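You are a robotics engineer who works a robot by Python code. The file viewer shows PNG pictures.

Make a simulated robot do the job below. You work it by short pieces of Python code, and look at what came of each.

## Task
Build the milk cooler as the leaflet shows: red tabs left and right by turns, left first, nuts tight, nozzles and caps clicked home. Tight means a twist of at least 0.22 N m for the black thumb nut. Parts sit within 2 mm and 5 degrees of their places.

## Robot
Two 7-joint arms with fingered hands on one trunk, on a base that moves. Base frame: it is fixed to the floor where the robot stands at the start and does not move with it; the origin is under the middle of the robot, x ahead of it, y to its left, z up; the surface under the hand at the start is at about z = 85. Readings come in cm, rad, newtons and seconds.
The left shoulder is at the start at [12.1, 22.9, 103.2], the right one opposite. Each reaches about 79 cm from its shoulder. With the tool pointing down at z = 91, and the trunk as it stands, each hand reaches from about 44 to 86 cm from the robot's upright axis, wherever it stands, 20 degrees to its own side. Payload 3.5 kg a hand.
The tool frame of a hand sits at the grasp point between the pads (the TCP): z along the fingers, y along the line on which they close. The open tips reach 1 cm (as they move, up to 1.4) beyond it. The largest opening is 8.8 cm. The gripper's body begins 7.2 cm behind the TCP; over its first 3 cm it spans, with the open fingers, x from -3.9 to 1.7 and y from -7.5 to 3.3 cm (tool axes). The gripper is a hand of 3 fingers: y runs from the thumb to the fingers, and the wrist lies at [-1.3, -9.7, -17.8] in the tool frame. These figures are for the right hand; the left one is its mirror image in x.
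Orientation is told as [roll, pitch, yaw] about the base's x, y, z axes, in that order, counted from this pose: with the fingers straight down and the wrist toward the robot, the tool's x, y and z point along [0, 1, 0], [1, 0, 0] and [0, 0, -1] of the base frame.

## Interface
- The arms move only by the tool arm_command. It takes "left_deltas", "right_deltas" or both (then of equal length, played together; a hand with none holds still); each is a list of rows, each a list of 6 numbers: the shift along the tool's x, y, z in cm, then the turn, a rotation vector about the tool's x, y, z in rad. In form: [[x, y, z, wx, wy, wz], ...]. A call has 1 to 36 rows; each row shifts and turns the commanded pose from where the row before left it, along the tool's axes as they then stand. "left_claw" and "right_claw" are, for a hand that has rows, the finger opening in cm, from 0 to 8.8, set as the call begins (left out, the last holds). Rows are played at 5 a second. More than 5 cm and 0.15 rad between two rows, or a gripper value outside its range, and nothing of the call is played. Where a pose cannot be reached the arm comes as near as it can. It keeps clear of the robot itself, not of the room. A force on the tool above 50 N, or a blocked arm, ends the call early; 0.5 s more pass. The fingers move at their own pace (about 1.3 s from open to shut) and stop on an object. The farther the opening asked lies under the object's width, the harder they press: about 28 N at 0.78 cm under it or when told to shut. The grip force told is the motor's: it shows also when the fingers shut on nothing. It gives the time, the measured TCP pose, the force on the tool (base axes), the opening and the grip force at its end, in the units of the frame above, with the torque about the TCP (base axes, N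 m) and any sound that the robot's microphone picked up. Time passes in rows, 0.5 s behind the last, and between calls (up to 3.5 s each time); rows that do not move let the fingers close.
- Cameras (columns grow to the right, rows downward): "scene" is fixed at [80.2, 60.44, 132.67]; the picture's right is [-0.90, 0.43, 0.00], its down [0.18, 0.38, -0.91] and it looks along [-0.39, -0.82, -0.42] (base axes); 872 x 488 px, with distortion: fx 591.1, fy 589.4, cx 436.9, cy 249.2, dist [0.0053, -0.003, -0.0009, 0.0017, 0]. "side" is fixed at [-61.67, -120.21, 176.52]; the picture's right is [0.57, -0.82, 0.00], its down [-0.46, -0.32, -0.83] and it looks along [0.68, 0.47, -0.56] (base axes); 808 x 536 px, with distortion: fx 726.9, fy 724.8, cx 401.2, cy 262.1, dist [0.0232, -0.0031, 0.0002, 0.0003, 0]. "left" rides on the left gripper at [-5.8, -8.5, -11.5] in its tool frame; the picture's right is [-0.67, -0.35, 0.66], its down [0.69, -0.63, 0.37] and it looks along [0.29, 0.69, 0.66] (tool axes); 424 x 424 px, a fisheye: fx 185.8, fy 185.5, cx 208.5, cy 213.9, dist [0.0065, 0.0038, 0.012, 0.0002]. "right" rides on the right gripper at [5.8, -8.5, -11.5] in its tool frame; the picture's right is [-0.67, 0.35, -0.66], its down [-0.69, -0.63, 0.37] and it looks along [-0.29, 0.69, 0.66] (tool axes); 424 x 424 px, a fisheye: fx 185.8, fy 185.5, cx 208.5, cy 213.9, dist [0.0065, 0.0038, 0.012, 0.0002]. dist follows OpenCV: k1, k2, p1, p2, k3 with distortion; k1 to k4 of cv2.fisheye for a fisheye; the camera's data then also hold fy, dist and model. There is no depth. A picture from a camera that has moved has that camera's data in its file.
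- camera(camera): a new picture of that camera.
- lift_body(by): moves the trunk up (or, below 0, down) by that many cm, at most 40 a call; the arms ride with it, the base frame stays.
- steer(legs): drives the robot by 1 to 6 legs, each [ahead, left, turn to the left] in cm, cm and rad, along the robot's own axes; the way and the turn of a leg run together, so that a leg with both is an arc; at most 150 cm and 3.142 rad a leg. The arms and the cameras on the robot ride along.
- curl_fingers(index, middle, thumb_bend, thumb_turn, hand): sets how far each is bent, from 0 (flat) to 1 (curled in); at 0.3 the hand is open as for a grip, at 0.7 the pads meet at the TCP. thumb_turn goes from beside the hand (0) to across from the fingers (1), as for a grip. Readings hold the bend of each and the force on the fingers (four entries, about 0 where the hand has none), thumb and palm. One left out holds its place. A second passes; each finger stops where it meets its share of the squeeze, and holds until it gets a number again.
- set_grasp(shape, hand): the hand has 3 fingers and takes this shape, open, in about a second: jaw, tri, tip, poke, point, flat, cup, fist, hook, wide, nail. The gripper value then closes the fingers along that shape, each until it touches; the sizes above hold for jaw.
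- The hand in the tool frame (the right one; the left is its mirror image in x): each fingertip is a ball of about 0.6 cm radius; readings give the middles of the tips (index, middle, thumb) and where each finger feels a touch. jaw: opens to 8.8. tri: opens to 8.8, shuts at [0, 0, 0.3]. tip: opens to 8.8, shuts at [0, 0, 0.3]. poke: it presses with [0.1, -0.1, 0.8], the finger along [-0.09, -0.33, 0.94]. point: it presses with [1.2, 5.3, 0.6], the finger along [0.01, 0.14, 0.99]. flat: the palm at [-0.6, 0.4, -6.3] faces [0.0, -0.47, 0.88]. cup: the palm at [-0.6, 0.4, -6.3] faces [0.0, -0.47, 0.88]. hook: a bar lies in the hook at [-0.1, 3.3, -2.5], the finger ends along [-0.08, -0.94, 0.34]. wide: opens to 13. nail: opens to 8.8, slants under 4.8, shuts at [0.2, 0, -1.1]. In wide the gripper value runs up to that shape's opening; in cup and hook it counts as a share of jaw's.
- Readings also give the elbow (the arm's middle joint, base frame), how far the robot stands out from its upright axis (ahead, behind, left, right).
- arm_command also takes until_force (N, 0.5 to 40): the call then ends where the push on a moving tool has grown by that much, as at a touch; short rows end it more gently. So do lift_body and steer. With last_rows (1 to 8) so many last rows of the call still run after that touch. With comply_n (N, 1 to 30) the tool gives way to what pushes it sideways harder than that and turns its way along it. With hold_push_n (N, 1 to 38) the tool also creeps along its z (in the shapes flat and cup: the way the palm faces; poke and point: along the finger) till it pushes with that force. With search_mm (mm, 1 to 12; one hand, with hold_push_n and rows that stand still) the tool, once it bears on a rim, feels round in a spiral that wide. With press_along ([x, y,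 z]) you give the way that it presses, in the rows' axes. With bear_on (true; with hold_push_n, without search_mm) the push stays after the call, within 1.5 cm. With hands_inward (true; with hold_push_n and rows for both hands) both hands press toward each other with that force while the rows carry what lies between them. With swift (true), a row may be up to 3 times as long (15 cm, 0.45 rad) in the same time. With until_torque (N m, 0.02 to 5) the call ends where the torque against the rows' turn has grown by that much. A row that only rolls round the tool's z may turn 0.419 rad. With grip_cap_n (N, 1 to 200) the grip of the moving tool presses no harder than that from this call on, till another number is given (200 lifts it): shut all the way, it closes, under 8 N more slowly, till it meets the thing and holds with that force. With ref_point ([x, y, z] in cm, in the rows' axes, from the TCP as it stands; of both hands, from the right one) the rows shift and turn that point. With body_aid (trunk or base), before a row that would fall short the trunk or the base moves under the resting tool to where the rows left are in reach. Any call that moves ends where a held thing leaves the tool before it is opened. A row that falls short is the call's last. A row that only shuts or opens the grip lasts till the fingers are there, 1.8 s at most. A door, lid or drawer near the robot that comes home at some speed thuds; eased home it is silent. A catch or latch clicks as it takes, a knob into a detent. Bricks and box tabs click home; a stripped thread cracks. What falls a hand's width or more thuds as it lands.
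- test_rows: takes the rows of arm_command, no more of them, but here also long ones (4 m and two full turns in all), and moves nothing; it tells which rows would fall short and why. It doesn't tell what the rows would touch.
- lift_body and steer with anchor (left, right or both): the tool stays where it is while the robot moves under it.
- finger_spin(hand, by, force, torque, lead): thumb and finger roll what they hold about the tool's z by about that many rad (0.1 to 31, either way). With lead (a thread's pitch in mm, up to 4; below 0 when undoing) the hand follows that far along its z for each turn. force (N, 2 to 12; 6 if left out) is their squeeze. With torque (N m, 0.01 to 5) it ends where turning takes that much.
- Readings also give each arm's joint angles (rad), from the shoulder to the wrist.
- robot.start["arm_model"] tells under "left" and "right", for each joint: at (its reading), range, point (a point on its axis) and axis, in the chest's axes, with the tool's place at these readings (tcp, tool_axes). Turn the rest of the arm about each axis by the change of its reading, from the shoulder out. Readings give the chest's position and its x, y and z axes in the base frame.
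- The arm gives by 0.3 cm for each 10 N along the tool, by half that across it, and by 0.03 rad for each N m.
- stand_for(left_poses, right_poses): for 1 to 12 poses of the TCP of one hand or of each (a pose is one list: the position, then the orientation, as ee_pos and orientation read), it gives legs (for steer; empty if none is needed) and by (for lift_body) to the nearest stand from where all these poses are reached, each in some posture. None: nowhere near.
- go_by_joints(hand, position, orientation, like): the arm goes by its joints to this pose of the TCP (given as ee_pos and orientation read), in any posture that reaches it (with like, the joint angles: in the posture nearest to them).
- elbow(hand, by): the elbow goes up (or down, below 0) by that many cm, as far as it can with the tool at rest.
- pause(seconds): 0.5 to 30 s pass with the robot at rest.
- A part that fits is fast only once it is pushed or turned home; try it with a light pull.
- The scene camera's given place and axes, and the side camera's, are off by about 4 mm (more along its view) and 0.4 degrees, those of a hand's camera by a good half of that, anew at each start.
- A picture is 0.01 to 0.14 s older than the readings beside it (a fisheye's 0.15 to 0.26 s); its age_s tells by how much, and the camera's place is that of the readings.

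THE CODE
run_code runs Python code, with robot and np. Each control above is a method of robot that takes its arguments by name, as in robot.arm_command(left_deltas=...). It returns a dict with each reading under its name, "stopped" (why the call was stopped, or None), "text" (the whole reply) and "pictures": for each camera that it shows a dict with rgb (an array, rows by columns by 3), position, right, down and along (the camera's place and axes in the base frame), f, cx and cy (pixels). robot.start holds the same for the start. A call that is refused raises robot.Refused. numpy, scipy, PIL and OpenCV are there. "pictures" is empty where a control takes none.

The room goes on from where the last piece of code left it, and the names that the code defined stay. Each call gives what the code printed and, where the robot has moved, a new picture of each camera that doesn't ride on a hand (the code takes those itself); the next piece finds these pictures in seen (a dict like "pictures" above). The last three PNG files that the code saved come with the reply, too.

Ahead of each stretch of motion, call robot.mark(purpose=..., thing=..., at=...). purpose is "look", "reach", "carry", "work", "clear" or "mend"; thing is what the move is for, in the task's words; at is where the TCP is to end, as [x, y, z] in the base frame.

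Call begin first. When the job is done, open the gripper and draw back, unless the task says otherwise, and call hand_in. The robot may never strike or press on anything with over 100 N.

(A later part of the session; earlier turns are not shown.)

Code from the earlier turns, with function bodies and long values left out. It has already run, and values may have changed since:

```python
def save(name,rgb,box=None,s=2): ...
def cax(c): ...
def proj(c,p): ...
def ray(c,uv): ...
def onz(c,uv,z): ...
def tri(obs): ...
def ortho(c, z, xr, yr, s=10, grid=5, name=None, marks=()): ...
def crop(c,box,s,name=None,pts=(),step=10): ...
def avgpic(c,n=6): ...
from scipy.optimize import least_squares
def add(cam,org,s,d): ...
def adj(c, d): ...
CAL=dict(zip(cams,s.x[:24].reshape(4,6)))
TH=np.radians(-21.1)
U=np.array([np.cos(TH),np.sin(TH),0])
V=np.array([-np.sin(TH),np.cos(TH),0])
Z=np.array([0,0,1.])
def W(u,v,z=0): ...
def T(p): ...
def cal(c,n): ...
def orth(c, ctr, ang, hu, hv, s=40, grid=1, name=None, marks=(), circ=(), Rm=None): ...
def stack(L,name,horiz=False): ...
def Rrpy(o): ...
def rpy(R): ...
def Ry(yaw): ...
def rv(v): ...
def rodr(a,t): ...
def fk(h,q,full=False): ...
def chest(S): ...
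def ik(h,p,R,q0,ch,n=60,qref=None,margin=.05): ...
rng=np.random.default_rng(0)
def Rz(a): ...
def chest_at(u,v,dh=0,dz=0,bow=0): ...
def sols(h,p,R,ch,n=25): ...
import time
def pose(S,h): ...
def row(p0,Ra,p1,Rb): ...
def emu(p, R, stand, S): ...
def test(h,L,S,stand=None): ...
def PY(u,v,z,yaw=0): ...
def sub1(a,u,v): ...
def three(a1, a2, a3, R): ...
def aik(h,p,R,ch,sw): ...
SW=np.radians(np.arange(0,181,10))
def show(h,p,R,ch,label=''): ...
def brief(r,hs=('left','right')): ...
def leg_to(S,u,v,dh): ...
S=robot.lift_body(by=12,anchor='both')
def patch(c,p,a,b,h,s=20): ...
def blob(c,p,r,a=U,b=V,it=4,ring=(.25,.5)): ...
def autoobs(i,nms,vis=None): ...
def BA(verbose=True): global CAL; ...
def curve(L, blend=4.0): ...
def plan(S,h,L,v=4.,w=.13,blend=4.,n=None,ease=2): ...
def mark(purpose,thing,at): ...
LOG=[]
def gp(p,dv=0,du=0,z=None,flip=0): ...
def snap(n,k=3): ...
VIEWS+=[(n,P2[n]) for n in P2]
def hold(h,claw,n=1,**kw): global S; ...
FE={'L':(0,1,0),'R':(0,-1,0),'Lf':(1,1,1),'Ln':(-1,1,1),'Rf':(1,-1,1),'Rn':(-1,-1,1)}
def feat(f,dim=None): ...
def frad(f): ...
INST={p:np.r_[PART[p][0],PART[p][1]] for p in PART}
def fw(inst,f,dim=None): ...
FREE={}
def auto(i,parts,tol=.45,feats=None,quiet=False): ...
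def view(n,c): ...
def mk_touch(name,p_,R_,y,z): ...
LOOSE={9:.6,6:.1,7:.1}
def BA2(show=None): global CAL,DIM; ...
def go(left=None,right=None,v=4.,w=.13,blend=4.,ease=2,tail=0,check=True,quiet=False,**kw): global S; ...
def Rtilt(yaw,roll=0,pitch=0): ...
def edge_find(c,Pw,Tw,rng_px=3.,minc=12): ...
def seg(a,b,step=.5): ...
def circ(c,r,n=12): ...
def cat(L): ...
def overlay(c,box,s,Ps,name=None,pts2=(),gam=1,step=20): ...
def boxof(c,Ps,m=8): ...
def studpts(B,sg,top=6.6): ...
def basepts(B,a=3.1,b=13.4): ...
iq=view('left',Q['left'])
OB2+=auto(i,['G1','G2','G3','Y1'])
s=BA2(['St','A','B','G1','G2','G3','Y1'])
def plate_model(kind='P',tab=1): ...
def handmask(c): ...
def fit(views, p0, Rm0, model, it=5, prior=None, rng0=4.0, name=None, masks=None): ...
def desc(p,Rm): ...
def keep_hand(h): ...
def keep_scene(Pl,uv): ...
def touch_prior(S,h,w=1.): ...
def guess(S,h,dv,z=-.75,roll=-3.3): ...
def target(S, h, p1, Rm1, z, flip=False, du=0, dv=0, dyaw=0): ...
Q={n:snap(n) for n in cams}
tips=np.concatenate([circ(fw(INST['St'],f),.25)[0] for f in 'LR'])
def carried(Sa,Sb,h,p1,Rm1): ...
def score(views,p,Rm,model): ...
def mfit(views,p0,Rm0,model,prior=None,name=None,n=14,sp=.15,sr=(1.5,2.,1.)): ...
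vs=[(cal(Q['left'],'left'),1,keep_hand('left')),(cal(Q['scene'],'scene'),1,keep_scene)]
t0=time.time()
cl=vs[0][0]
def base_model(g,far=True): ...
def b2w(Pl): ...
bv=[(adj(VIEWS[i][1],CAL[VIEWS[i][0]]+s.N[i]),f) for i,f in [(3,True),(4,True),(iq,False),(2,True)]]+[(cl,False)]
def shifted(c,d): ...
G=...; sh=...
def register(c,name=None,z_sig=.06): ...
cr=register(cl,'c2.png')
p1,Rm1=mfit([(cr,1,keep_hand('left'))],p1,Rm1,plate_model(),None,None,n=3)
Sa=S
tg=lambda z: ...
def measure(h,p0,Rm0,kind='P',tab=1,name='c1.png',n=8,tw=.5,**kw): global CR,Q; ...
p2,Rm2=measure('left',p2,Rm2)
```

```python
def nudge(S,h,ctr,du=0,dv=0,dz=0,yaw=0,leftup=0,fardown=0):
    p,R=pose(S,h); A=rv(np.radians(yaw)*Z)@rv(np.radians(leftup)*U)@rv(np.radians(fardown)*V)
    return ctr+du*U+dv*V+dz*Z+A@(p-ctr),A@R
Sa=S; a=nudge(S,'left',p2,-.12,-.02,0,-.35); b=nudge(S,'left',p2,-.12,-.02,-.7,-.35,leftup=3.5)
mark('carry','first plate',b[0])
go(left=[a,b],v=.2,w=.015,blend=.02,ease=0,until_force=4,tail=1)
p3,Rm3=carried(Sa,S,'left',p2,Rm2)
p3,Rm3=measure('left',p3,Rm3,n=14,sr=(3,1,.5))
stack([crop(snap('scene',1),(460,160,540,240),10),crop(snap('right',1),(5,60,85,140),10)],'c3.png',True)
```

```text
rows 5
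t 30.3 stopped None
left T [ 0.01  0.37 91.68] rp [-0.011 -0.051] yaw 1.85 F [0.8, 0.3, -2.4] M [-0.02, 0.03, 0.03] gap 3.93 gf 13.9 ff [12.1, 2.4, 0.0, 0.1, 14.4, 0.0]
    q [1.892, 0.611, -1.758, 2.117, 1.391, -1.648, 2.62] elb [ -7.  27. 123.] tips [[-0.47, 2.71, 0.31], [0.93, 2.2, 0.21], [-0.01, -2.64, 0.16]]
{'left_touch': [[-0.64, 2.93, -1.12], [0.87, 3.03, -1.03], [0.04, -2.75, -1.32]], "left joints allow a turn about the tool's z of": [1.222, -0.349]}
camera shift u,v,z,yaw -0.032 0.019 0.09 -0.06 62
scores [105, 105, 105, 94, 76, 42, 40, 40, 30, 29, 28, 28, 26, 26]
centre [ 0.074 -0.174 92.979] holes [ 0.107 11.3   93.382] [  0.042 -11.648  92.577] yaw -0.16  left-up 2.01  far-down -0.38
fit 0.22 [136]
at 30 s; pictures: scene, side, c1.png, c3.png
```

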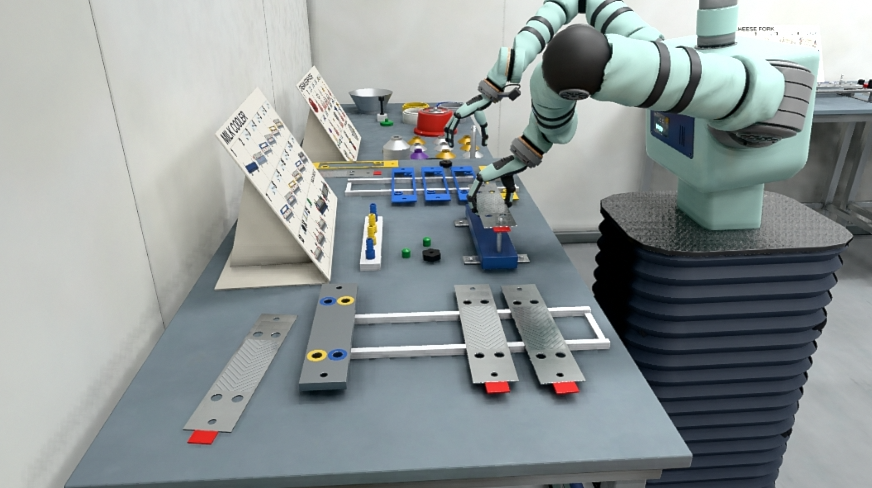

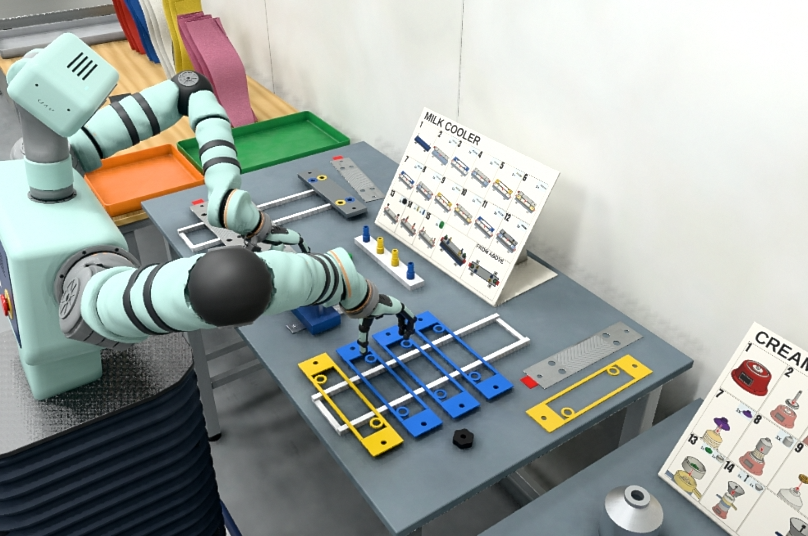

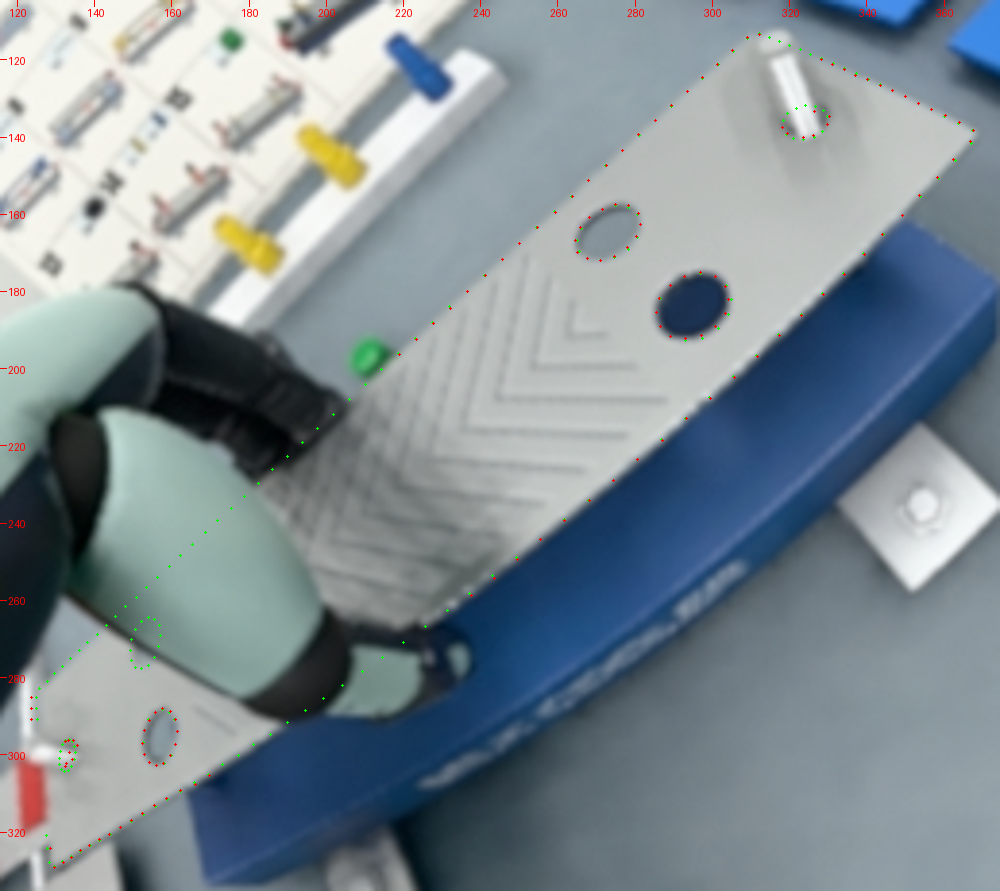

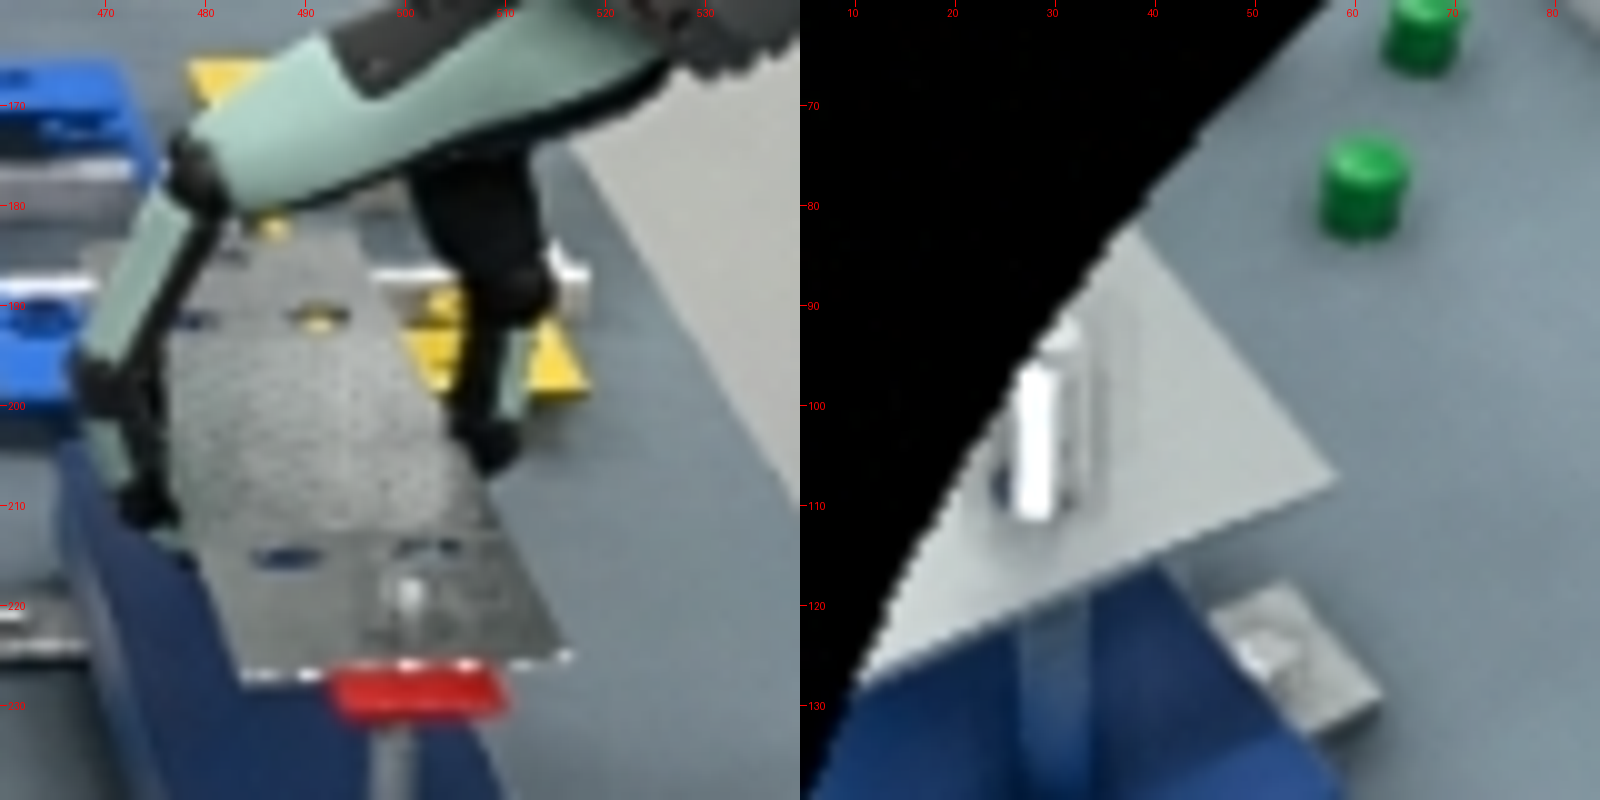

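```python
a=nudge(S,'left',p3,0.01,.04,-2.85,.1,leftup=-1.5); mark('carry','first plate',a[0])
go(left=[a],v=1.,ease=1,until_force=5)
mark('clear','first plate',pose(S,'left')[0])
hold('left',7.4,n=2)
c=snap('left',1); crop(c,(110,100,424,400),3,'c1.png',step=20)
stack([crop(snap('scene',1),(450,170,540,280),8),crop(snap('right',1),(0,80,90,190),8)],'c3.png',True)
print(test('right',[gp('G1',0,z=86.1),gp('G1',0,z=97),PY(0,0,97),PY(0,0,89)],S)['text'])
```

```text
rows 4
t 32.3 stopped stopped in row 4 (left hand): the force on the tool changed by as much as was asked; the commanded pose now lies on the row's line, as far along as the tool got
left T [-0.01  0.51 89.12] rp [-0.033 -0.044] yaw 2.08 F [0.2, -0.2, -0.9] M [0.0, 0.02, 0.03] gap 3.9 gf 14.2 ff [12.6, 2.2, 0.0, 0.0, 15.9, 0.1]
    q [1.822, 0.593, -1.782, 2.098, 1.3, -1.627, 2.639] elb [ -6.  27. 120.] tips [[-0.57, 2.46, 0.39], [0.93, 2.2, 0.21], [-0.15, -2.6, 0.21]]
{'left_touch': [[-0.67, 2.92, -1.13], [0.96, 3.02, -1.01], [-0.12, -2.85, -0.96]], "left joints allow a turn about the tool's z of": [3.316, -0.349], 'stopped in row 4 (left hand)': "the force on the tool changed by as much as was asked; the commanded pose now lies on the row's line, as far along as the tool got"}
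t 33.9 stopped None
left T [-0.08  0.47 89.13] rp [-0.033 -0.046] yaw 1.96 F [0.1, -0.2, 0.1] M [-0.03, -0.02, -0.01] gap 7.45 gf 0.1 ff [0.1, 0.1, 0.0, 0.1, 0.1, 0.0]
    q [1.822, 0.592, -1.78, 2.096, 1.3, -1.628, 2.639] elb [ -6.  27. 120.] tips [[-0.57, 4.34, 0.29], [0.89, 4.34, 0.31], [0.03, -4.38, 0.4]]
{'left_mean force': [0.38, 0.14, 0.04], 'right_mean force': [-0.29, -0.06, 0.23], "left joints allow a turn about the tool's z of": [3.316, -0.349]}
right hand would fall short: row 3, 4 (row 3: joint 1, 2 at its end (1 is at the shoulder); short by 15.8 cm and 0.0 rad; the last pose is in reach with the trunk moved by -15.0 cm; with body_aid the robot looks for a place from which the rows are in reach)
right fingertips at the last pose, as now bent (base frame): [[29.7, -33.4, 88.7], [29.2, -34.7, 88.7], [22.1, -31.0, 88.7]]
at 34 s; pictures: scene, side, c1.png, c3.png
```

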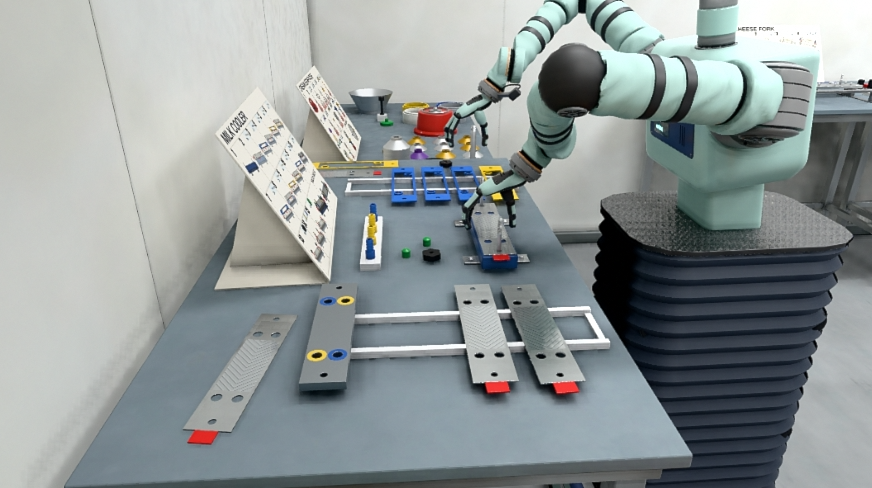

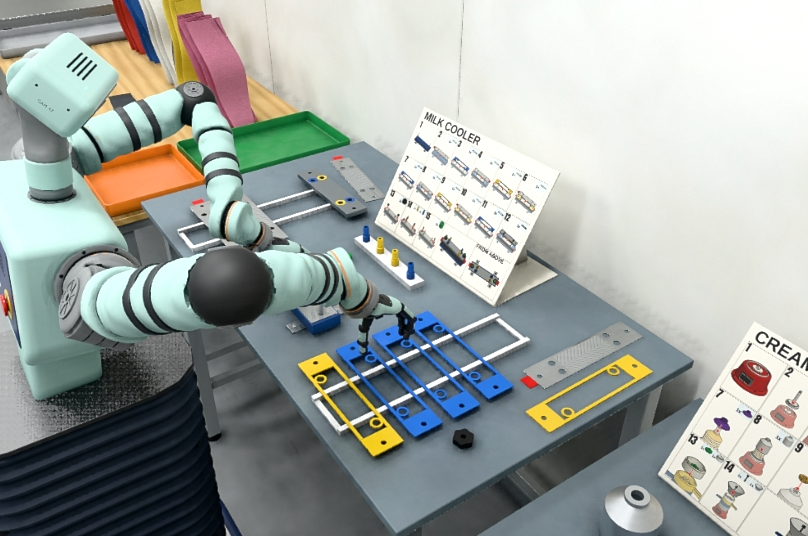

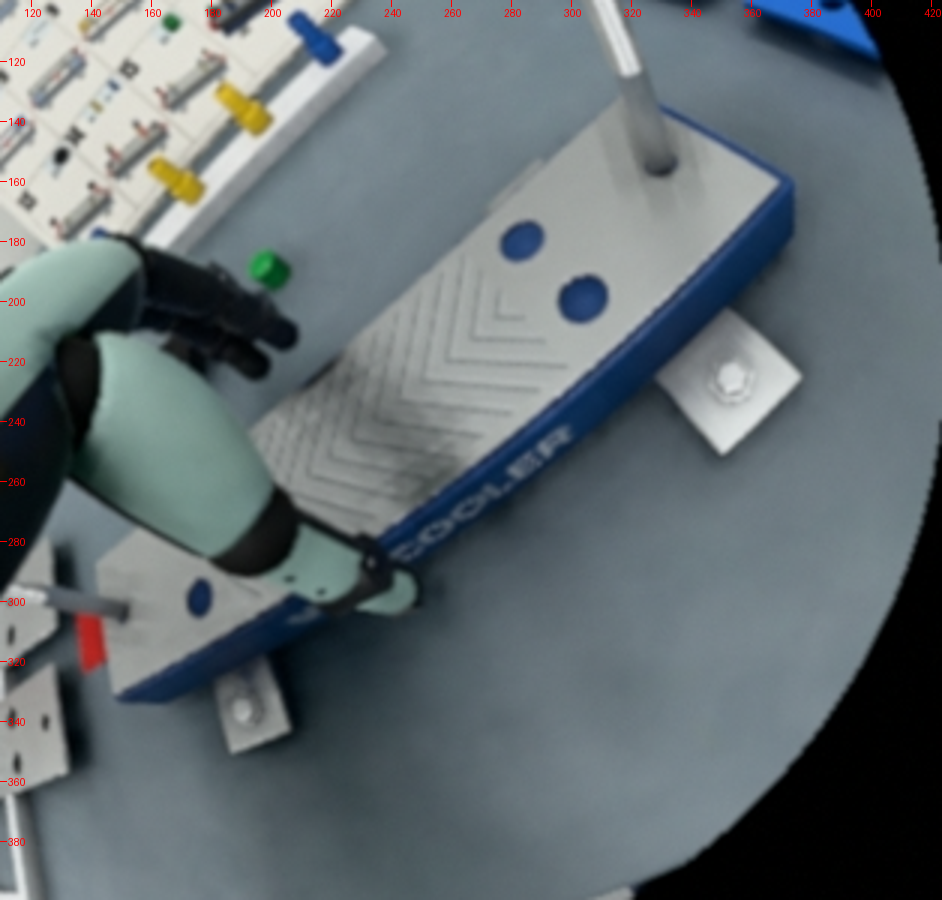

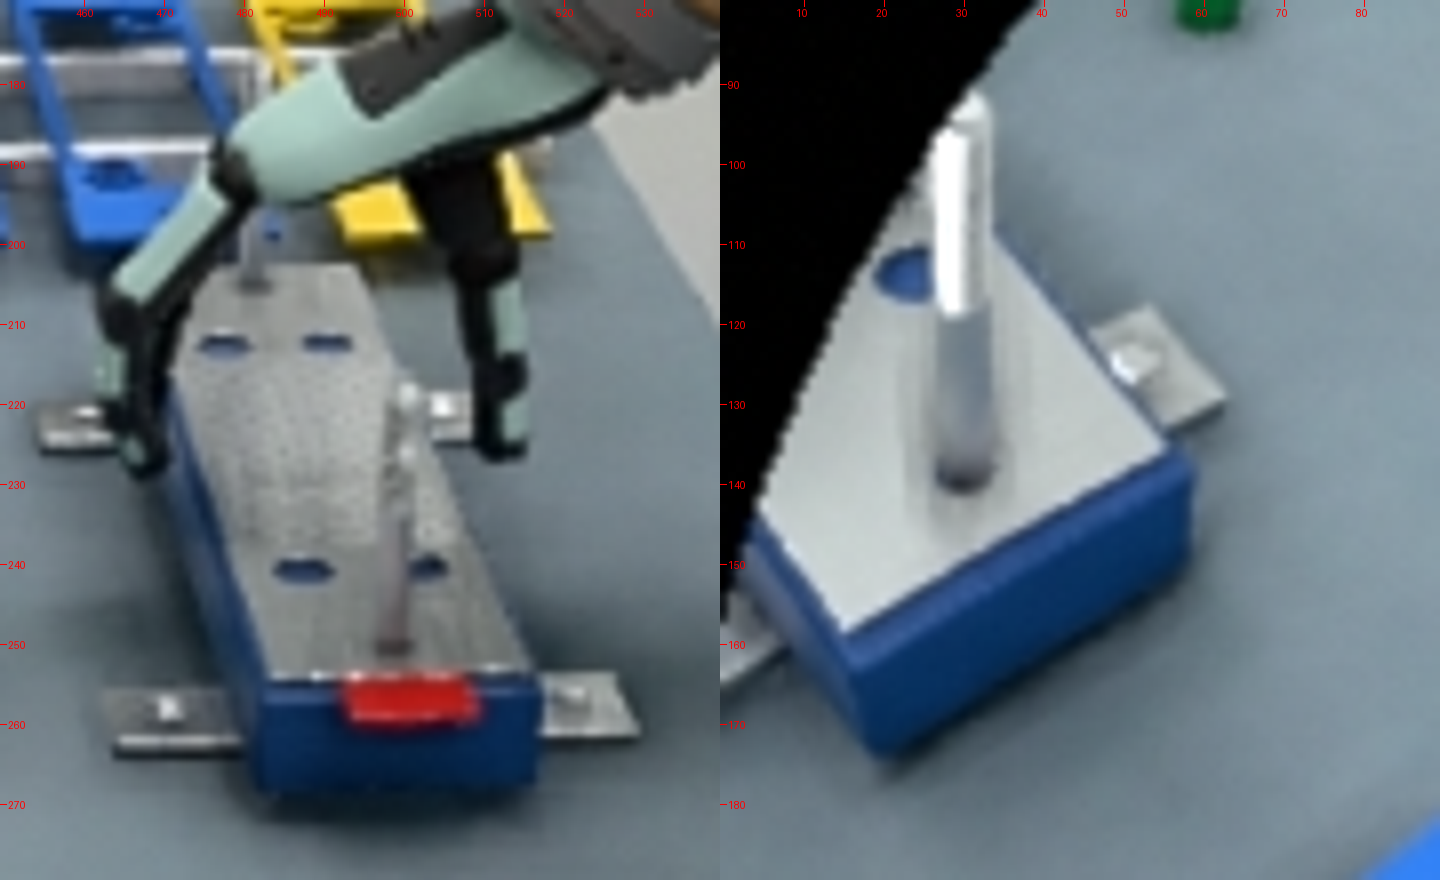

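```python
ch=chest(S); print(ch[0],T(ch[0]))
def jpath(h,qa,qb,ch,n=11):
    for t in np.linspace(0,1,n):
        p,R,pts,_=fk(h,(1-t)*np.array(qa)+t*np.array(qb),True); print('  ',T(ch[0]+ch[1]@p).round(1),'z-axis',(Rz(-TH)@ch[1]@R[:,2]).round(2),'wrist',T(ch[0]+ch[1]@pts[5]).round(0),'elb',T(ch[0]+ch[1]@pts[3]).round(0))
for l in aik('right',*gp('G1',0,z=93),ch,SW): print(np.degrees(l[0]).round(),l[1],round(l[2],2),T(l[3]).round(0))
print(S['right_joint angles'])
for nm in 'AB':
    print(nm)
    for l in aik('left',*gp(nm,0,z=97,flip=np.pi),ch,np.radians(np.arange(90,170,5))): print(np.degrees(l[0]).round(),l[1],round(l[2],2),T(l[3]).round(0))
for u,v,yw in [(6,33,180),(5,28,150),(4,22,120),(3,17,90),(2,11,60),(1,6,30),(0,0,0)]:
    L=[l for l in aik('left',*PY(u,v,97,yw),ch,np.radians([110,120,130,140])) if l[1][5]>0]
    print((u,v,yw),[ (int(np.degrees(l[0]).round()),l[1].round(1).tolist()) for l in L])
```

```text
[-13.38 -17.6  114.63] [-42.046  -0.232 114.63 ]
0.0 [ 0.523  0.174  0.472  2.207  1.312 -2.626  0.897] 0.24 [-25. -29.  88.]
0.0 [0.523 0.174 0.472 2.207 2.282 2.626 1.866] 0.24 [-25. -29.  88.]
10.0 [ 0.46   0.312  0.383  2.207  1.361 -2.521  0.976] 0.31 [-26. -33.  88.]
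10.0 [0.46  0.312 0.383 2.207 2.502 2.521 2.116] 0.31 [-26. -33.  88.]
20.0 [ 0.408  0.456  0.302  2.207  1.387 -2.391  1.032] 0.31 [-28. -37.  89.]
20.0 [0.408 0.456 0.302 2.207 2.722 2.391 2.367] 0.14 [-28. -37.  89.]
30.0 [ 0.367  0.603  0.226  2.207  1.398 -2.247  1.077] 0.31 [-29. -41.  91.]
40.0 [ 0.337  0.752  0.152  2.207  1.401 -2.096  1.115] 0.31 [-30. -44.  93.]
50.0 [ 0.317  0.904  0.077  2.207  1.397 -1.94   1.149] 0.31 [-30. -47.  96.]
60.0 [ 0.309  1.056 -0.004  2.207  1.388 -1.781  1.183] 0.31 [-31. -50. 100.]
70.0 [ 0.321  1.208 -0.098  2.207  1.374 -1.62   1.218] 0.31 [-31. -52. 104.]
70.0 [ 0.321  1.208 -0.098  2.207 -2.735  1.62  -2.891] 0.11 [-31. -52. 104.]
80.0 [ 0.364  1.358 -0.22   2.207  1.355 -1.458  1.256] 0.31 [-31. -53. 108.]
80.0 [ 0.364  1.358 -0.22   2.207 -2.627  1.458 -2.726] 0.24 [-31. -53. 108.]
90.0 [ 0.474  1.503 -0.405  2.207  1.329 -1.296  1.298] 0.31 [-31. -53. 112.]
90.0 [ 0.474  1.503 -0.405  2.207 -2.537  1.296 -2.568] 0.31 [-31. -53. 112.]
100.0 [ 0.755  1.632 -0.759  2.207  1.294 -1.135  1.348] 0.31 [-30. -53. 117.]
100.0 [ 0.755  1.632 -0.759  2.207 -2.465  1.135 -2.411] 0.31 [-30. -53. 117.]
110.0 [ 1.447  1.699 -1.523  2.207  1.247 -0.975  1.411] 0.31 [-29. -52. 121.]
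110.0 [ 1.447  1.699 -1.523  2.207 -2.413  0.975 -2.25 ] 0.31 [-29. -52. 121.]
120.0 [ 2.181  1.643 -2.33   2.207  1.182 -0.818  1.493] 0.24 [-28. -51. 125.]
120.0 [ 2.181  1.643 -2.33   2.207 -2.387  0.818 -2.076] 0.24 [-28. -51. 125.]
120.0 [-0.961  2.099  0.812  2.207  1.182 -0.818  1.493] 0.19 [-28. -51. 125.]
120.0 [-0.961  2.099  0.812  2.207 -2.387  0.818 -2.076] 0.19 [-28. -51. 125.]
130.0 [-0.651  2.224  0.429  2.207  1.085 -0.666  1.608] 0.31 [-27. -48. 128.]
130.0 [-0.651  2.224  0.429  2.207 -2.4    0.667 -1.877] 0.31 [-27. -48. 128.]
140.0 [-0.531  2.369  0.234  2.207  0.934 -0.525  1.782] 0.2 [-26. -46. 131.]
140.0 [-0.531  2.369  0.234  2.207 -2.475  0.525 -1.627] 0.2 [-26. -46. 131.]
150.0 [-0.483  2.519  0.108  2.207  0.685 -0.406  2.065] 0.05 [-24. -42. 134.]
150.0 [-0.483  2.519  0.108  2.207 -2.661  0.406 -1.282] 0.05 [-24. -42. 134.]
[-0.525, 2.192, 0.415, 2.201, 1.295, -0.719, 1.449]
A
95.0 [ 1.425  1.23  -1.217  1.493 -2.334  2.791 -0.539] 0.07 [-18.  46. 116.]
100.0 [ 1.519  1.247 -1.359  1.493 -2.149  2.636 -0.434] 0.23 [-18.  46. 118.]
105.0 [ 1.617  1.255 -1.504  1.493 -2.002  2.516 -0.371] 0.35 [-18.  46. 119.]
110.0 [ 1.718  1.254 -1.651  1.493 -1.875  2.415 -0.331] 0.45 [-18.  45. 121.]
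115.0 [ 1.816  1.245 -1.797  1.493 -1.761  2.326 -0.306] 0.54 [-18.  45. 122.]
120.0 [ 1.909  1.229 -1.937  1.493 -1.655  2.246 -0.294] 0.62 [-18.  44. 123.]
125.0 [ 1.996  1.204 -2.071  1.493 -1.555  2.173 -0.291] 0.49 [-17.  43. 125.]
125.0 [-1.146  2.537  1.07   1.493 -1.555  2.173 -0.291] 0.01 [-17.  43. 125.]
130.0 [ 2.073  1.173 -2.197  1.493 -1.46   2.108 -0.296] 0.37 [-17.  42. 126.]
135.0 [ 2.142  1.137 -2.314  1.493 -1.369  2.048 -0.308] 0.25 [-17.  41. 127.]
140.0 [ 2.201  1.095 -2.422  1.493 -1.281  1.993 -0.327] 0.14 [-17.  40. 128.]
145.0 [ 2.251  1.05  -2.522  1.493 -1.194  1.944 -0.352] 0.04 [-17.  39. 129.]
B
110.0 [ 1.703  0.956 -1.632  0.964 -2.238  2.752 -0.842] 0.11 [-12.  38. 118.]
115.0 [ 1.752  0.951 -1.74   0.964 -2.085  2.652 -0.779] 0.21 [-12.  38. 119.]
120.0 [ 1.8    0.943 -1.847  0.964 -1.951  2.571 -0.738] 0.29 [-12.  38. 120.]
125.0 [ 1.847  0.93  -1.953  0.964 -1.83   2.501 -0.712] 0.36 [-12.  37. 121.]
130.0 [ 1.891  0.913 -2.056  0.964 -1.717  2.441 -0.696] 0.42 [-12.  37. 122.]
135.0 [ 1.932  0.893 -2.157  0.964 -1.612  2.387 -0.689] 0.41 [-12.  36. 122.]
140.0 [ 1.97   0.87  -2.256  0.964 -1.511  2.34  -0.69 ] 0.31 [-12.  35. 123.]
145.0 [ 2.005  0.843 -2.352  0.964 -1.415  2.298 -0.697] 0.21 [-12.  34. 124.]
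150.0 [ 2.036  0.814 -2.445  0.964 -2.833 -2.262 -2.22 ] 0.03 [-12.  34. 124.]
150.0 [ 2.036  0.814 -2.445  0.964 -1.323  2.262 -0.71 ] 0.12 [-12.  34. 124.]
155.0 [ 2.063  0.783 -2.536  0.964 -2.785 -2.231 -2.278] 0.03 [-11.  33. 124.]
155.0 [ 2.063  0.783 -2.536  0.964 -1.235  2.23  -0.727] 0.03 [-11.  33. 124.]
(6, 33, 180) [(110, [1.7, 1.0, -1.6, 1.0, -2.2, 2.7, -0.8]), (120, [1.8, 0.9, -1.8, 1.0, -1.9, 2.6, -0.7]), (130, [1.9, 0.9, -2.1, 1.0, -1.7, 2.4, -0.7]), (140, [2.0, 0.9, -2.3, 1.0, -1.5, 2.3, -0.7])]
(5, 28, 150) [(110, [1.8, 0.9, -1.6, 1.2, -2.4, 2.7, -1.0]), (120, [1.9, 0.9, -1.8, 1.2, -2.1, 2.5, -0.9]), (130, [2.0, 0.9, -2.0, 1.2, -1.8, 2.3, -0.8]), (140, [2.1, 0.8, -2.2, 1.2, -1.6, 2.2, -0.8])]
(4, 22, 120) [(110, [1.8, 0.8, -1.6, 1.5, -2.5, 2.6, -1.2]), (120, [2.0, 0.8, -1.8, 1.5, -2.1, 2.4, -1.0]), (130, [2.1, 0.8, -2.0, 1.5, -1.9, 2.2, -1.0]), (140, [2.2, 0.7, -2.2, 1.5, -1.7, 2.0, -0.9])]
(3, 17, 90) [(110, [1.9, 0.8, -1.6, 1.7, -2.5, 2.5, -1.3]), (120, [2.0, 0.8, -1.8, 1.7, -2.2, 2.3, -1.2]), (130, [2.1, 0.7, -2.0, 1.7, -2.0, 2.0, -1.1]), (140, [2.3, 0.7, -2.1, 1.7, -1.8, 1.9, -1.0])]
(2, 11, 60) [(110, [1.9, 0.7, -1.6, 1.8, -2.6, 2.3, -1.5]), (120, [2.0, 0.7, -1.7, 1.8, -2.3, 2.1, -1.3]), (130, [2.2, 0.7, -1.9, 1.8, -2.1, 1.9, -1.2]), (140, [2.3, 0.6, -2.1, 1.8, -1.9, 1.7, -1.1])]
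(1, 6, 30) [(110, [1.9, 0.7, -1.6, 2.0, -2.6, 2.0, -1.6]), (120, [2.1, 0.7, -1.7, 2.0, -2.4, 1.8, -1.5]), (130, [2.2, 0.7, -1.9, 2.0, -2.2, 1.6, -1.4]), (140, [2.4, 0.6, -2.0, 2.0, -2.1, 1.4, -1.3])]
(0, 0, 0) [(110, [1.9, 0.7, -1.6, 2.0, -2.5, 1.7, -1.8]), (120, [2.1, 0.7, -1.7, 2.0, -2.4, 1.5, -1.7]), (130, [2.2, 0.6, -1.9, 2.0, -2.3, 1.3, -1.6]), (140, [2.4, 0.6, -2.0, 2.0, -2.1, 1.1, -1.5])]
at 34 s; pictures: none, as the robot has not moved
```

```python
def pick_q(h,pr,sw,sg,near=None):
    L=[l for l in aik(h,*pr,chest(S),np.radians([sw])) if l[1][5]*sg>0]
    L.sort(key=lambda l:(l[1][1]>1.87,-l[2])); return L[0][1]
qr=pick_q('right',gp('G1',0,z=92.5),100,-1); print(qr); jpath('right',S['right_joint angles'],qr,ch,7)
for st in [PY(0,3,99,0),PY(0,20,100,-30),PY(2,30,100,-60)]:
  qa=pick_q('left',st,125,-1)
  for nm,z in [('A',96)]:
    ql=pick_q('left',gp(nm,0,z=z,flip=np.pi),120,1); print(qa,ql); jpath('left',qa,ql,ch,9)
```

```text
[ 0.744  1.624 -0.762  2.205  1.275 -1.13   1.352]
   [  0.3 -33.3  96.6] z-axis [ 0.  0. -1.] wrist [ -9. -35. 114.] elb [-30. -49. 129.]
   [  0.3 -37.1  97.5] z-axis [ 0.04 -0.03 -1.  ] wrist [-10. -37. 115.] elb [-32. -50. 128.]
   [  0.2 -39.3  97.4] z-axis [ 0.05 -0.03 -1.  ] wrist [-11. -39. 115.] elb [-34. -51. 126.]
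   [  0.3 -40.   96.5] z-axis [ 0.05 -0.01 -1.  ] wrist [-10. -39. 114.] elb [-34. -53. 123.]
   [  0.7 -39.   95.2] z-axis [ 0.04  0.   -1.  ] wrist [-10. -39. 113.] elb [-33. -53. 121.]
   [  1.4 -36.7  93.8] z-axis [ 0.02  0.01 -1.  ] wrist [ -9. -37. 111.] elb [-32. -53. 118.]
   [  2.2 -33.4  92.8] z-axis [-0.  0. -1.] wrist [ -7. -35. 111.] elb [-29. -53. 117.]
[ 2.194  0.773 -1.792  2.07   1.652 -1.393  2.26 ] [ 1.882  1.224 -1.927  1.494 -1.65   2.218 -0.277]
   [  2.    2.1 101.8] z-axis [-0.  0. -1.] wrist [ -8.   3. 120.] elb [-11.  29. 132.]
   [  6.4  -2.3 104.2] z-axis [ 0.13 -0.19 -0.97] wrist [ -4.   5. 120.] elb [-11.  31. 131.]
   [  8.6  -4.7 107.2] z-axis [ 0.26 -0.31 -0.91] wrist [ -1.   8. 119.] elb [-11.  33. 130.]
   [  8.6  -4.6 108.5] z-axis [ 0.36 -0.4  -0.84] wrist [  2.  11. 119.] elb [-11.  35. 129.]
   [  7.3  -1.7 107.2] z-axis [ 0.41 -0.45 -0.8 ] wrist [  4.  15. 119.] elb [-12.  37. 128.]
   [  5.8   4.3 103.8] z-axis [ 0.39 -0.45 -0.81] wrist [  6.  19. 118.] elb [-12.  38. 127.]
   [  4.4  13.2 100.1] z-axis [ 0.3  -0.37 -0.88] wrist [  8.  23. 118.] elb [-13.  40. 127.]
   [ 2.7 23.5 98. ] z-axis [ 0.17 -0.21 -0.96] wrist [  9.  27. 117.] elb [-14.  42. 126.]
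   [ 0.2 33.2 98.2] z-axis [ 0.  0. -1.] wrist [ 10.  32. 116.] elb [-15.  43. 125.]
[ 2.466  1.396 -2.339  2.234  1.6   -0.622  0.975] [ 1.882  1.224 -1.927  1.494 -1.65   2.218 -0.277]
   [  1.7  19.  103.2] z-axis [-0.  0. -1.] wrist [ -6.  25. 121.] elb [-23.  44. 134.]
   [  7.1  15.8 106.5] z-axis [ 0.31 -0.1  -0.94] wrist [ -4.  25. 121.] elb [-22.  44. 133.]
   [  8.9  12.8 109.1] z-axis [ 0.51 -0.24 -0.83] wrist [ -1.  26. 120.] elb [-21.  44. 132.]
   [  8.   10.9 109.7] z-axis [ 0.57 -0.39 -0.72] wrist [  1.  27. 120.] elb [-20.  44. 131.]
   [  5.7  11.3 107.9] z-axis [ 0.51 -0.51 -0.69] wrist [  3.  28. 119.] elb [-19.  44. 130.]
   [  3.3  14.4 104.5] z-axis [ 0.38 -0.53 -0.75] wrist [  5.  29. 119.] elb [-18.  43. 129.]
   [  1.6  19.9 101. ] z-axis [ 0.24 -0.44 -0.86] wrist [  7.  30. 118.] elb [-17.  43. 128.]
   [ 0.7 26.6 98.8] z-axis [ 0.11 -0.25 -0.96] wrist [  8.  31. 117.] elb [-16.  43. 126.]
   [ 0.2 33.2 98.2] z-axis [ 0.  0. -1.] wrist [ 10.  32. 116.] elb [-15.  43. 125.]
[ 2.472  1.51  -2.535  1.857  2.816 -0.784 -0.778] [ 1.882  1.224 -1.927  1.494 -1.65   2.218 -0.277]
   [  3.7  29.  103.2] z-axis [-0.  0. -1.] wrist [ -0.  38. 121.] elb [-25.  47. 132.]
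   [ 12.5  32.4 104.7] z-axis [ 0.39  0.22 -0.89] wrist [  1.  37. 121.] elb [-24.  46. 131.]
   [ 18.9  31.4 109.7] z-axis [ 0.75  0.22 -0.63] wrist [  3.  37. 121.] elb [-22.  46. 131.]
   [ 20.6  26.  114.2] z-axis [ 0.94 -0.01 -0.34] wrist [  4.  36. 120.] elb [-21.  45. 130.]
   [ 17.4  19.7 114.8] z-axis [ 0.9  -0.38 -0.21] wrist [  5.  35. 120.] elb [-20.  45. 130.]
   [ 11.2  16.4 110.9] z-axis [ 0.67 -0.68 -0.31] wrist [  7.  34. 119.] elb [-19.  44. 129.]
   [  5.2  18.6 104.8] z-axis [ 0.36 -0.72 -0.59] wrist [  8.  34. 118.] elb [-17.  44. 128.]
   [ 1.4 25.2 99.9] z-axis [ 0.12 -0.46 -0.88] wrist [  9.  33. 117.] elb [-16.  43. 126.]
   [ 0.2 33.2 98.2] z-axis [ 0.  0. -1.] wrist [ 10.  32. 116.] elb [-15.  43. 125.]
at 34 s; pictures: none, as the robot has not moved
```

```python
def gj(h,pr,like):
    global S
    S=robot.go_by_joints(hand=h,position=[float(x) for x in pr[0]],orientation=[float(x) for x in rpy(pr[1])],like=[float(x) for x in like]); LOG.append(S); brief(S,[h]); return S
mark('clear','first plate',W(0,2,99))
go(left=[PY(0,.5,93,1),PY(0,2,99,0)],v=4,ease=1,left_claw=6.6)
t=gp('A',0,-.15,z=94,flip=np.pi); mark('reach','second plate',t[0])
gj('left',t,pick_q('left',t,120,1))
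t=gp('G3',0,.15,z=92.5); mark('reach','first blue gasket',t[0])
gj('right',t,pick_q('right',t,100,-1))
print(test('right',[gp('G3',0,z=86.1),gp('G3',0,z=97),PY(0,0,97),PY(0,0,89)],S)['text'])
print(test('left',[gp('A',0,z=86.,flip=np.pi),gp('A',0,z=97,flip=np.pi),PY(1,20,98,90),PY(0,0,97),PY(0,0,89)],S)['text'])
```

```text
rows 4
t 35.2 stopped None
left T [ 0.04  1.9  98.95] rp [-0.005 -0.001] yaw 0.02 F [0.7, -0.1, -0.5] M [-0.02, 0.02, 0.0] gap 6.52 gf 0.0 ff [0.0, 0.0, 0.0, 0.0, 0.0, 0.0]
    q [2.012, 0.77, -1.655, 2.161, 1.597, -1.597, 2.409] elb [ -9.  30. 127.] tips [[-0.51, 3.78, 0.33], [0.94, 3.82, 0.31], [0.04, -4.0, 0.36]]
{"left joints allow a turn about the tool's z of": [2.793, -1.222]}
t 39.4 stopped None
left T [-2.   33.97 94.04] rp [0.001 0.002] yaw -178.36 F [0.7, 0.1, 0.4] M [0.03, 0.01, 0.01] gap 6.61 gf 0.0 ff [0.0, 0.0, 0.0, 0.0, 0.1, 0.0]
    q [1.796, 1.29, -1.908, 1.621, -1.628, 2.066, -0.159] elb [-16.  45. 123.] tips [[-0.54, 3.9, 0.34], [0.94, 3.82, 0.31], [-0.01, -3.96, 0.27]]
t 42.3 stopped None
right T [ 16.45 -33.64  92.4 ] rp [ 0.003 -0.002] yaw 0.19 F [-0.9, -0.7, 0.4] M [0.03, 0.02, 0.05] gap 6.63 gf 0.1 ff [0.0, 0.0, 0.1, 0.0, 0.1, 0.1]
    q [1.271, 1.318, -1.225, 1.625, 1.414, -1.018, 1.061] elb [-19. -48. 116.] tips [[0.5, 3.97, 0.28], [-0.88, 3.88, 0.37], [-0.06, -4.0, 0.37]]
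every row is in reach
right fingertips at the last pose, as now bent (base frame): [[30.0, -33.4, 88.7], [29.5, -34.7, 88.7], [22.5, -31.0, 88.7]]
every row is in reach
left fingertips at the last pose, as now bent (base frame): [[29.4, -34.3, 88.7], [29.9, -33.0, 88.7], [22.1, -31.1, 88.7]]
at 42 s; pictures: scene, side
```

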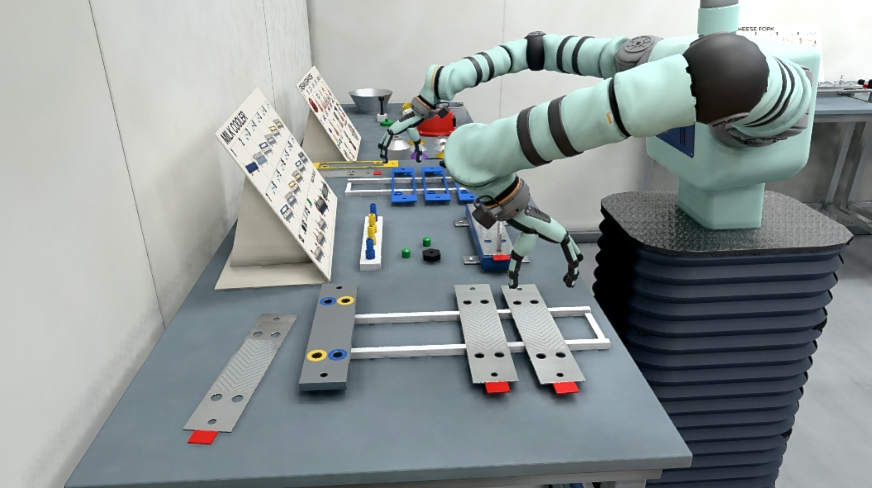

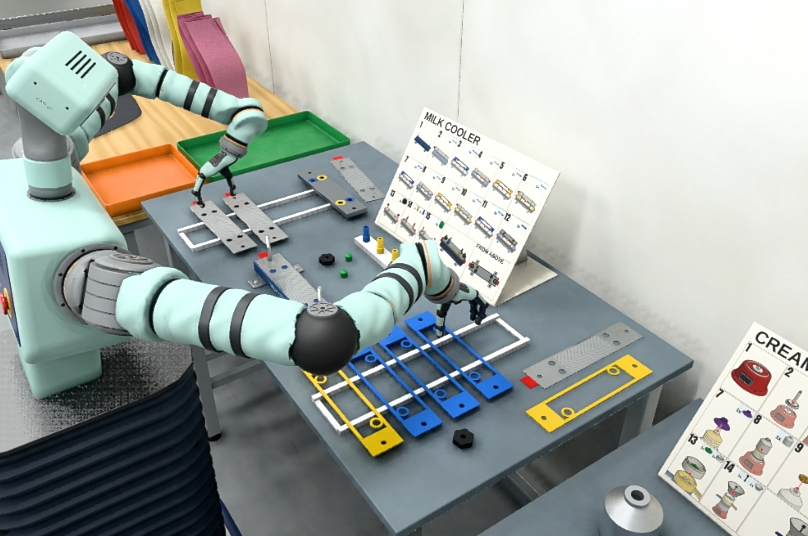

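```python
P3={c:snap(c,5) for c in ['left','right']}
for i,(n,c) in enumerate(VIEWS):
    if n in('left','right') and i not in LOOSE: LOOSE[i]=.06
il=view('left',P3['left']); ir=view('right',P3['right']); LOOSE[il]=.06; LOOSE[ir]=.07
OB2+=auto(il,['A','B'])+auto(ir,['G1','G2','G3'])
s=BA2(['St','A','B','G1','G2','G3','Y1','T','D','E','Y2']); print(s.N[il],s.N[ir])
pts=[fw(INST[p],f) for p in ['A','B'] for f in FE]+[fw(INST[p],f) for p in ['G1','G2','G3','E','Y2'] for f in 'LR']
for c in P3: crop(cal(P3[c],c),(0,0,424,424),3,c+'.png',pts,step=20)
# leaflet rectified
bl,br,tl=W(29.75,16.2,85.4),W(32.25,-25.9,85.4),W(44.5,16.75,111.5)
a=(tl-bl)/np.linalg.norm(tl-bl); b=(bl-br)/np.linalg.norm(bl-br); lc=(br+tl)/2
orth(cal(P3['right'],'right'),lc,0,15.5,21.5,30,0,'c1.png',Rm=(a,b))
```

```text
left ['A_L', 'A_R', 'A_Lf', 'A_Ln', 'B_L', 'B_R', 'B_Lf', 'B_Ln', 'B_Rf', 'B_Rn']
right ['G2_L', 'G2_R', 'G3_L', 'G3_R']
A [-2.009 34.044 86.293] 1.75
B [ 5.983 33.403 86.29 ] -0.16
D [38.468 38.759 85.234] -8.7
E [ 37.036 -46.39   85.225] 89.89
T [27.549 33.388 87.322] -0.15
G1 [  0.699 -33.544  86.419] -0.16
G2 [  8.517 -33.766  86.417] -0.11
G3 [ 16.28  -33.554  86.419] -0.17
Y1 [ -7.024 -33.22   86.417] -0.18
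Y2 [ 30.448 -54.264  85.276] 90.72
St [ 0.047 -0.09  94.651] -0.09
rms 0.69 [11.487  7.198  1.344] view shifts [0.   0.   0.04 0.16 0.14 0.07 0.13 0.12 0.03 0.68 0.   0.   0.1  0.06 0.05 0.18]
scene [-0.364  0.04  -0.039] [-0.103 -3.489 -0.968] +- [0.114 0.062 0.128]
side [-0.158  0.343  0.318] [-1.823  1.563 -1.522] +- [0.195 0.124 0.222]
left [0.097 0.033 0.15 ] [-3.542  1.928  0.369] +- [0.053 0.046 0.055]
right [ 0.179  0.046 -0.058] [-2.321 -1.597  0.426] +- [0.082 0.078 0.074]
[-0.039 -0.019 -0.031 -0.     0.001  0.001] [-0.115 -0.136 -0.043 -0.004 -0.002  0.005]
at 42 s; pictures: left.png, right.png, c1.png
```

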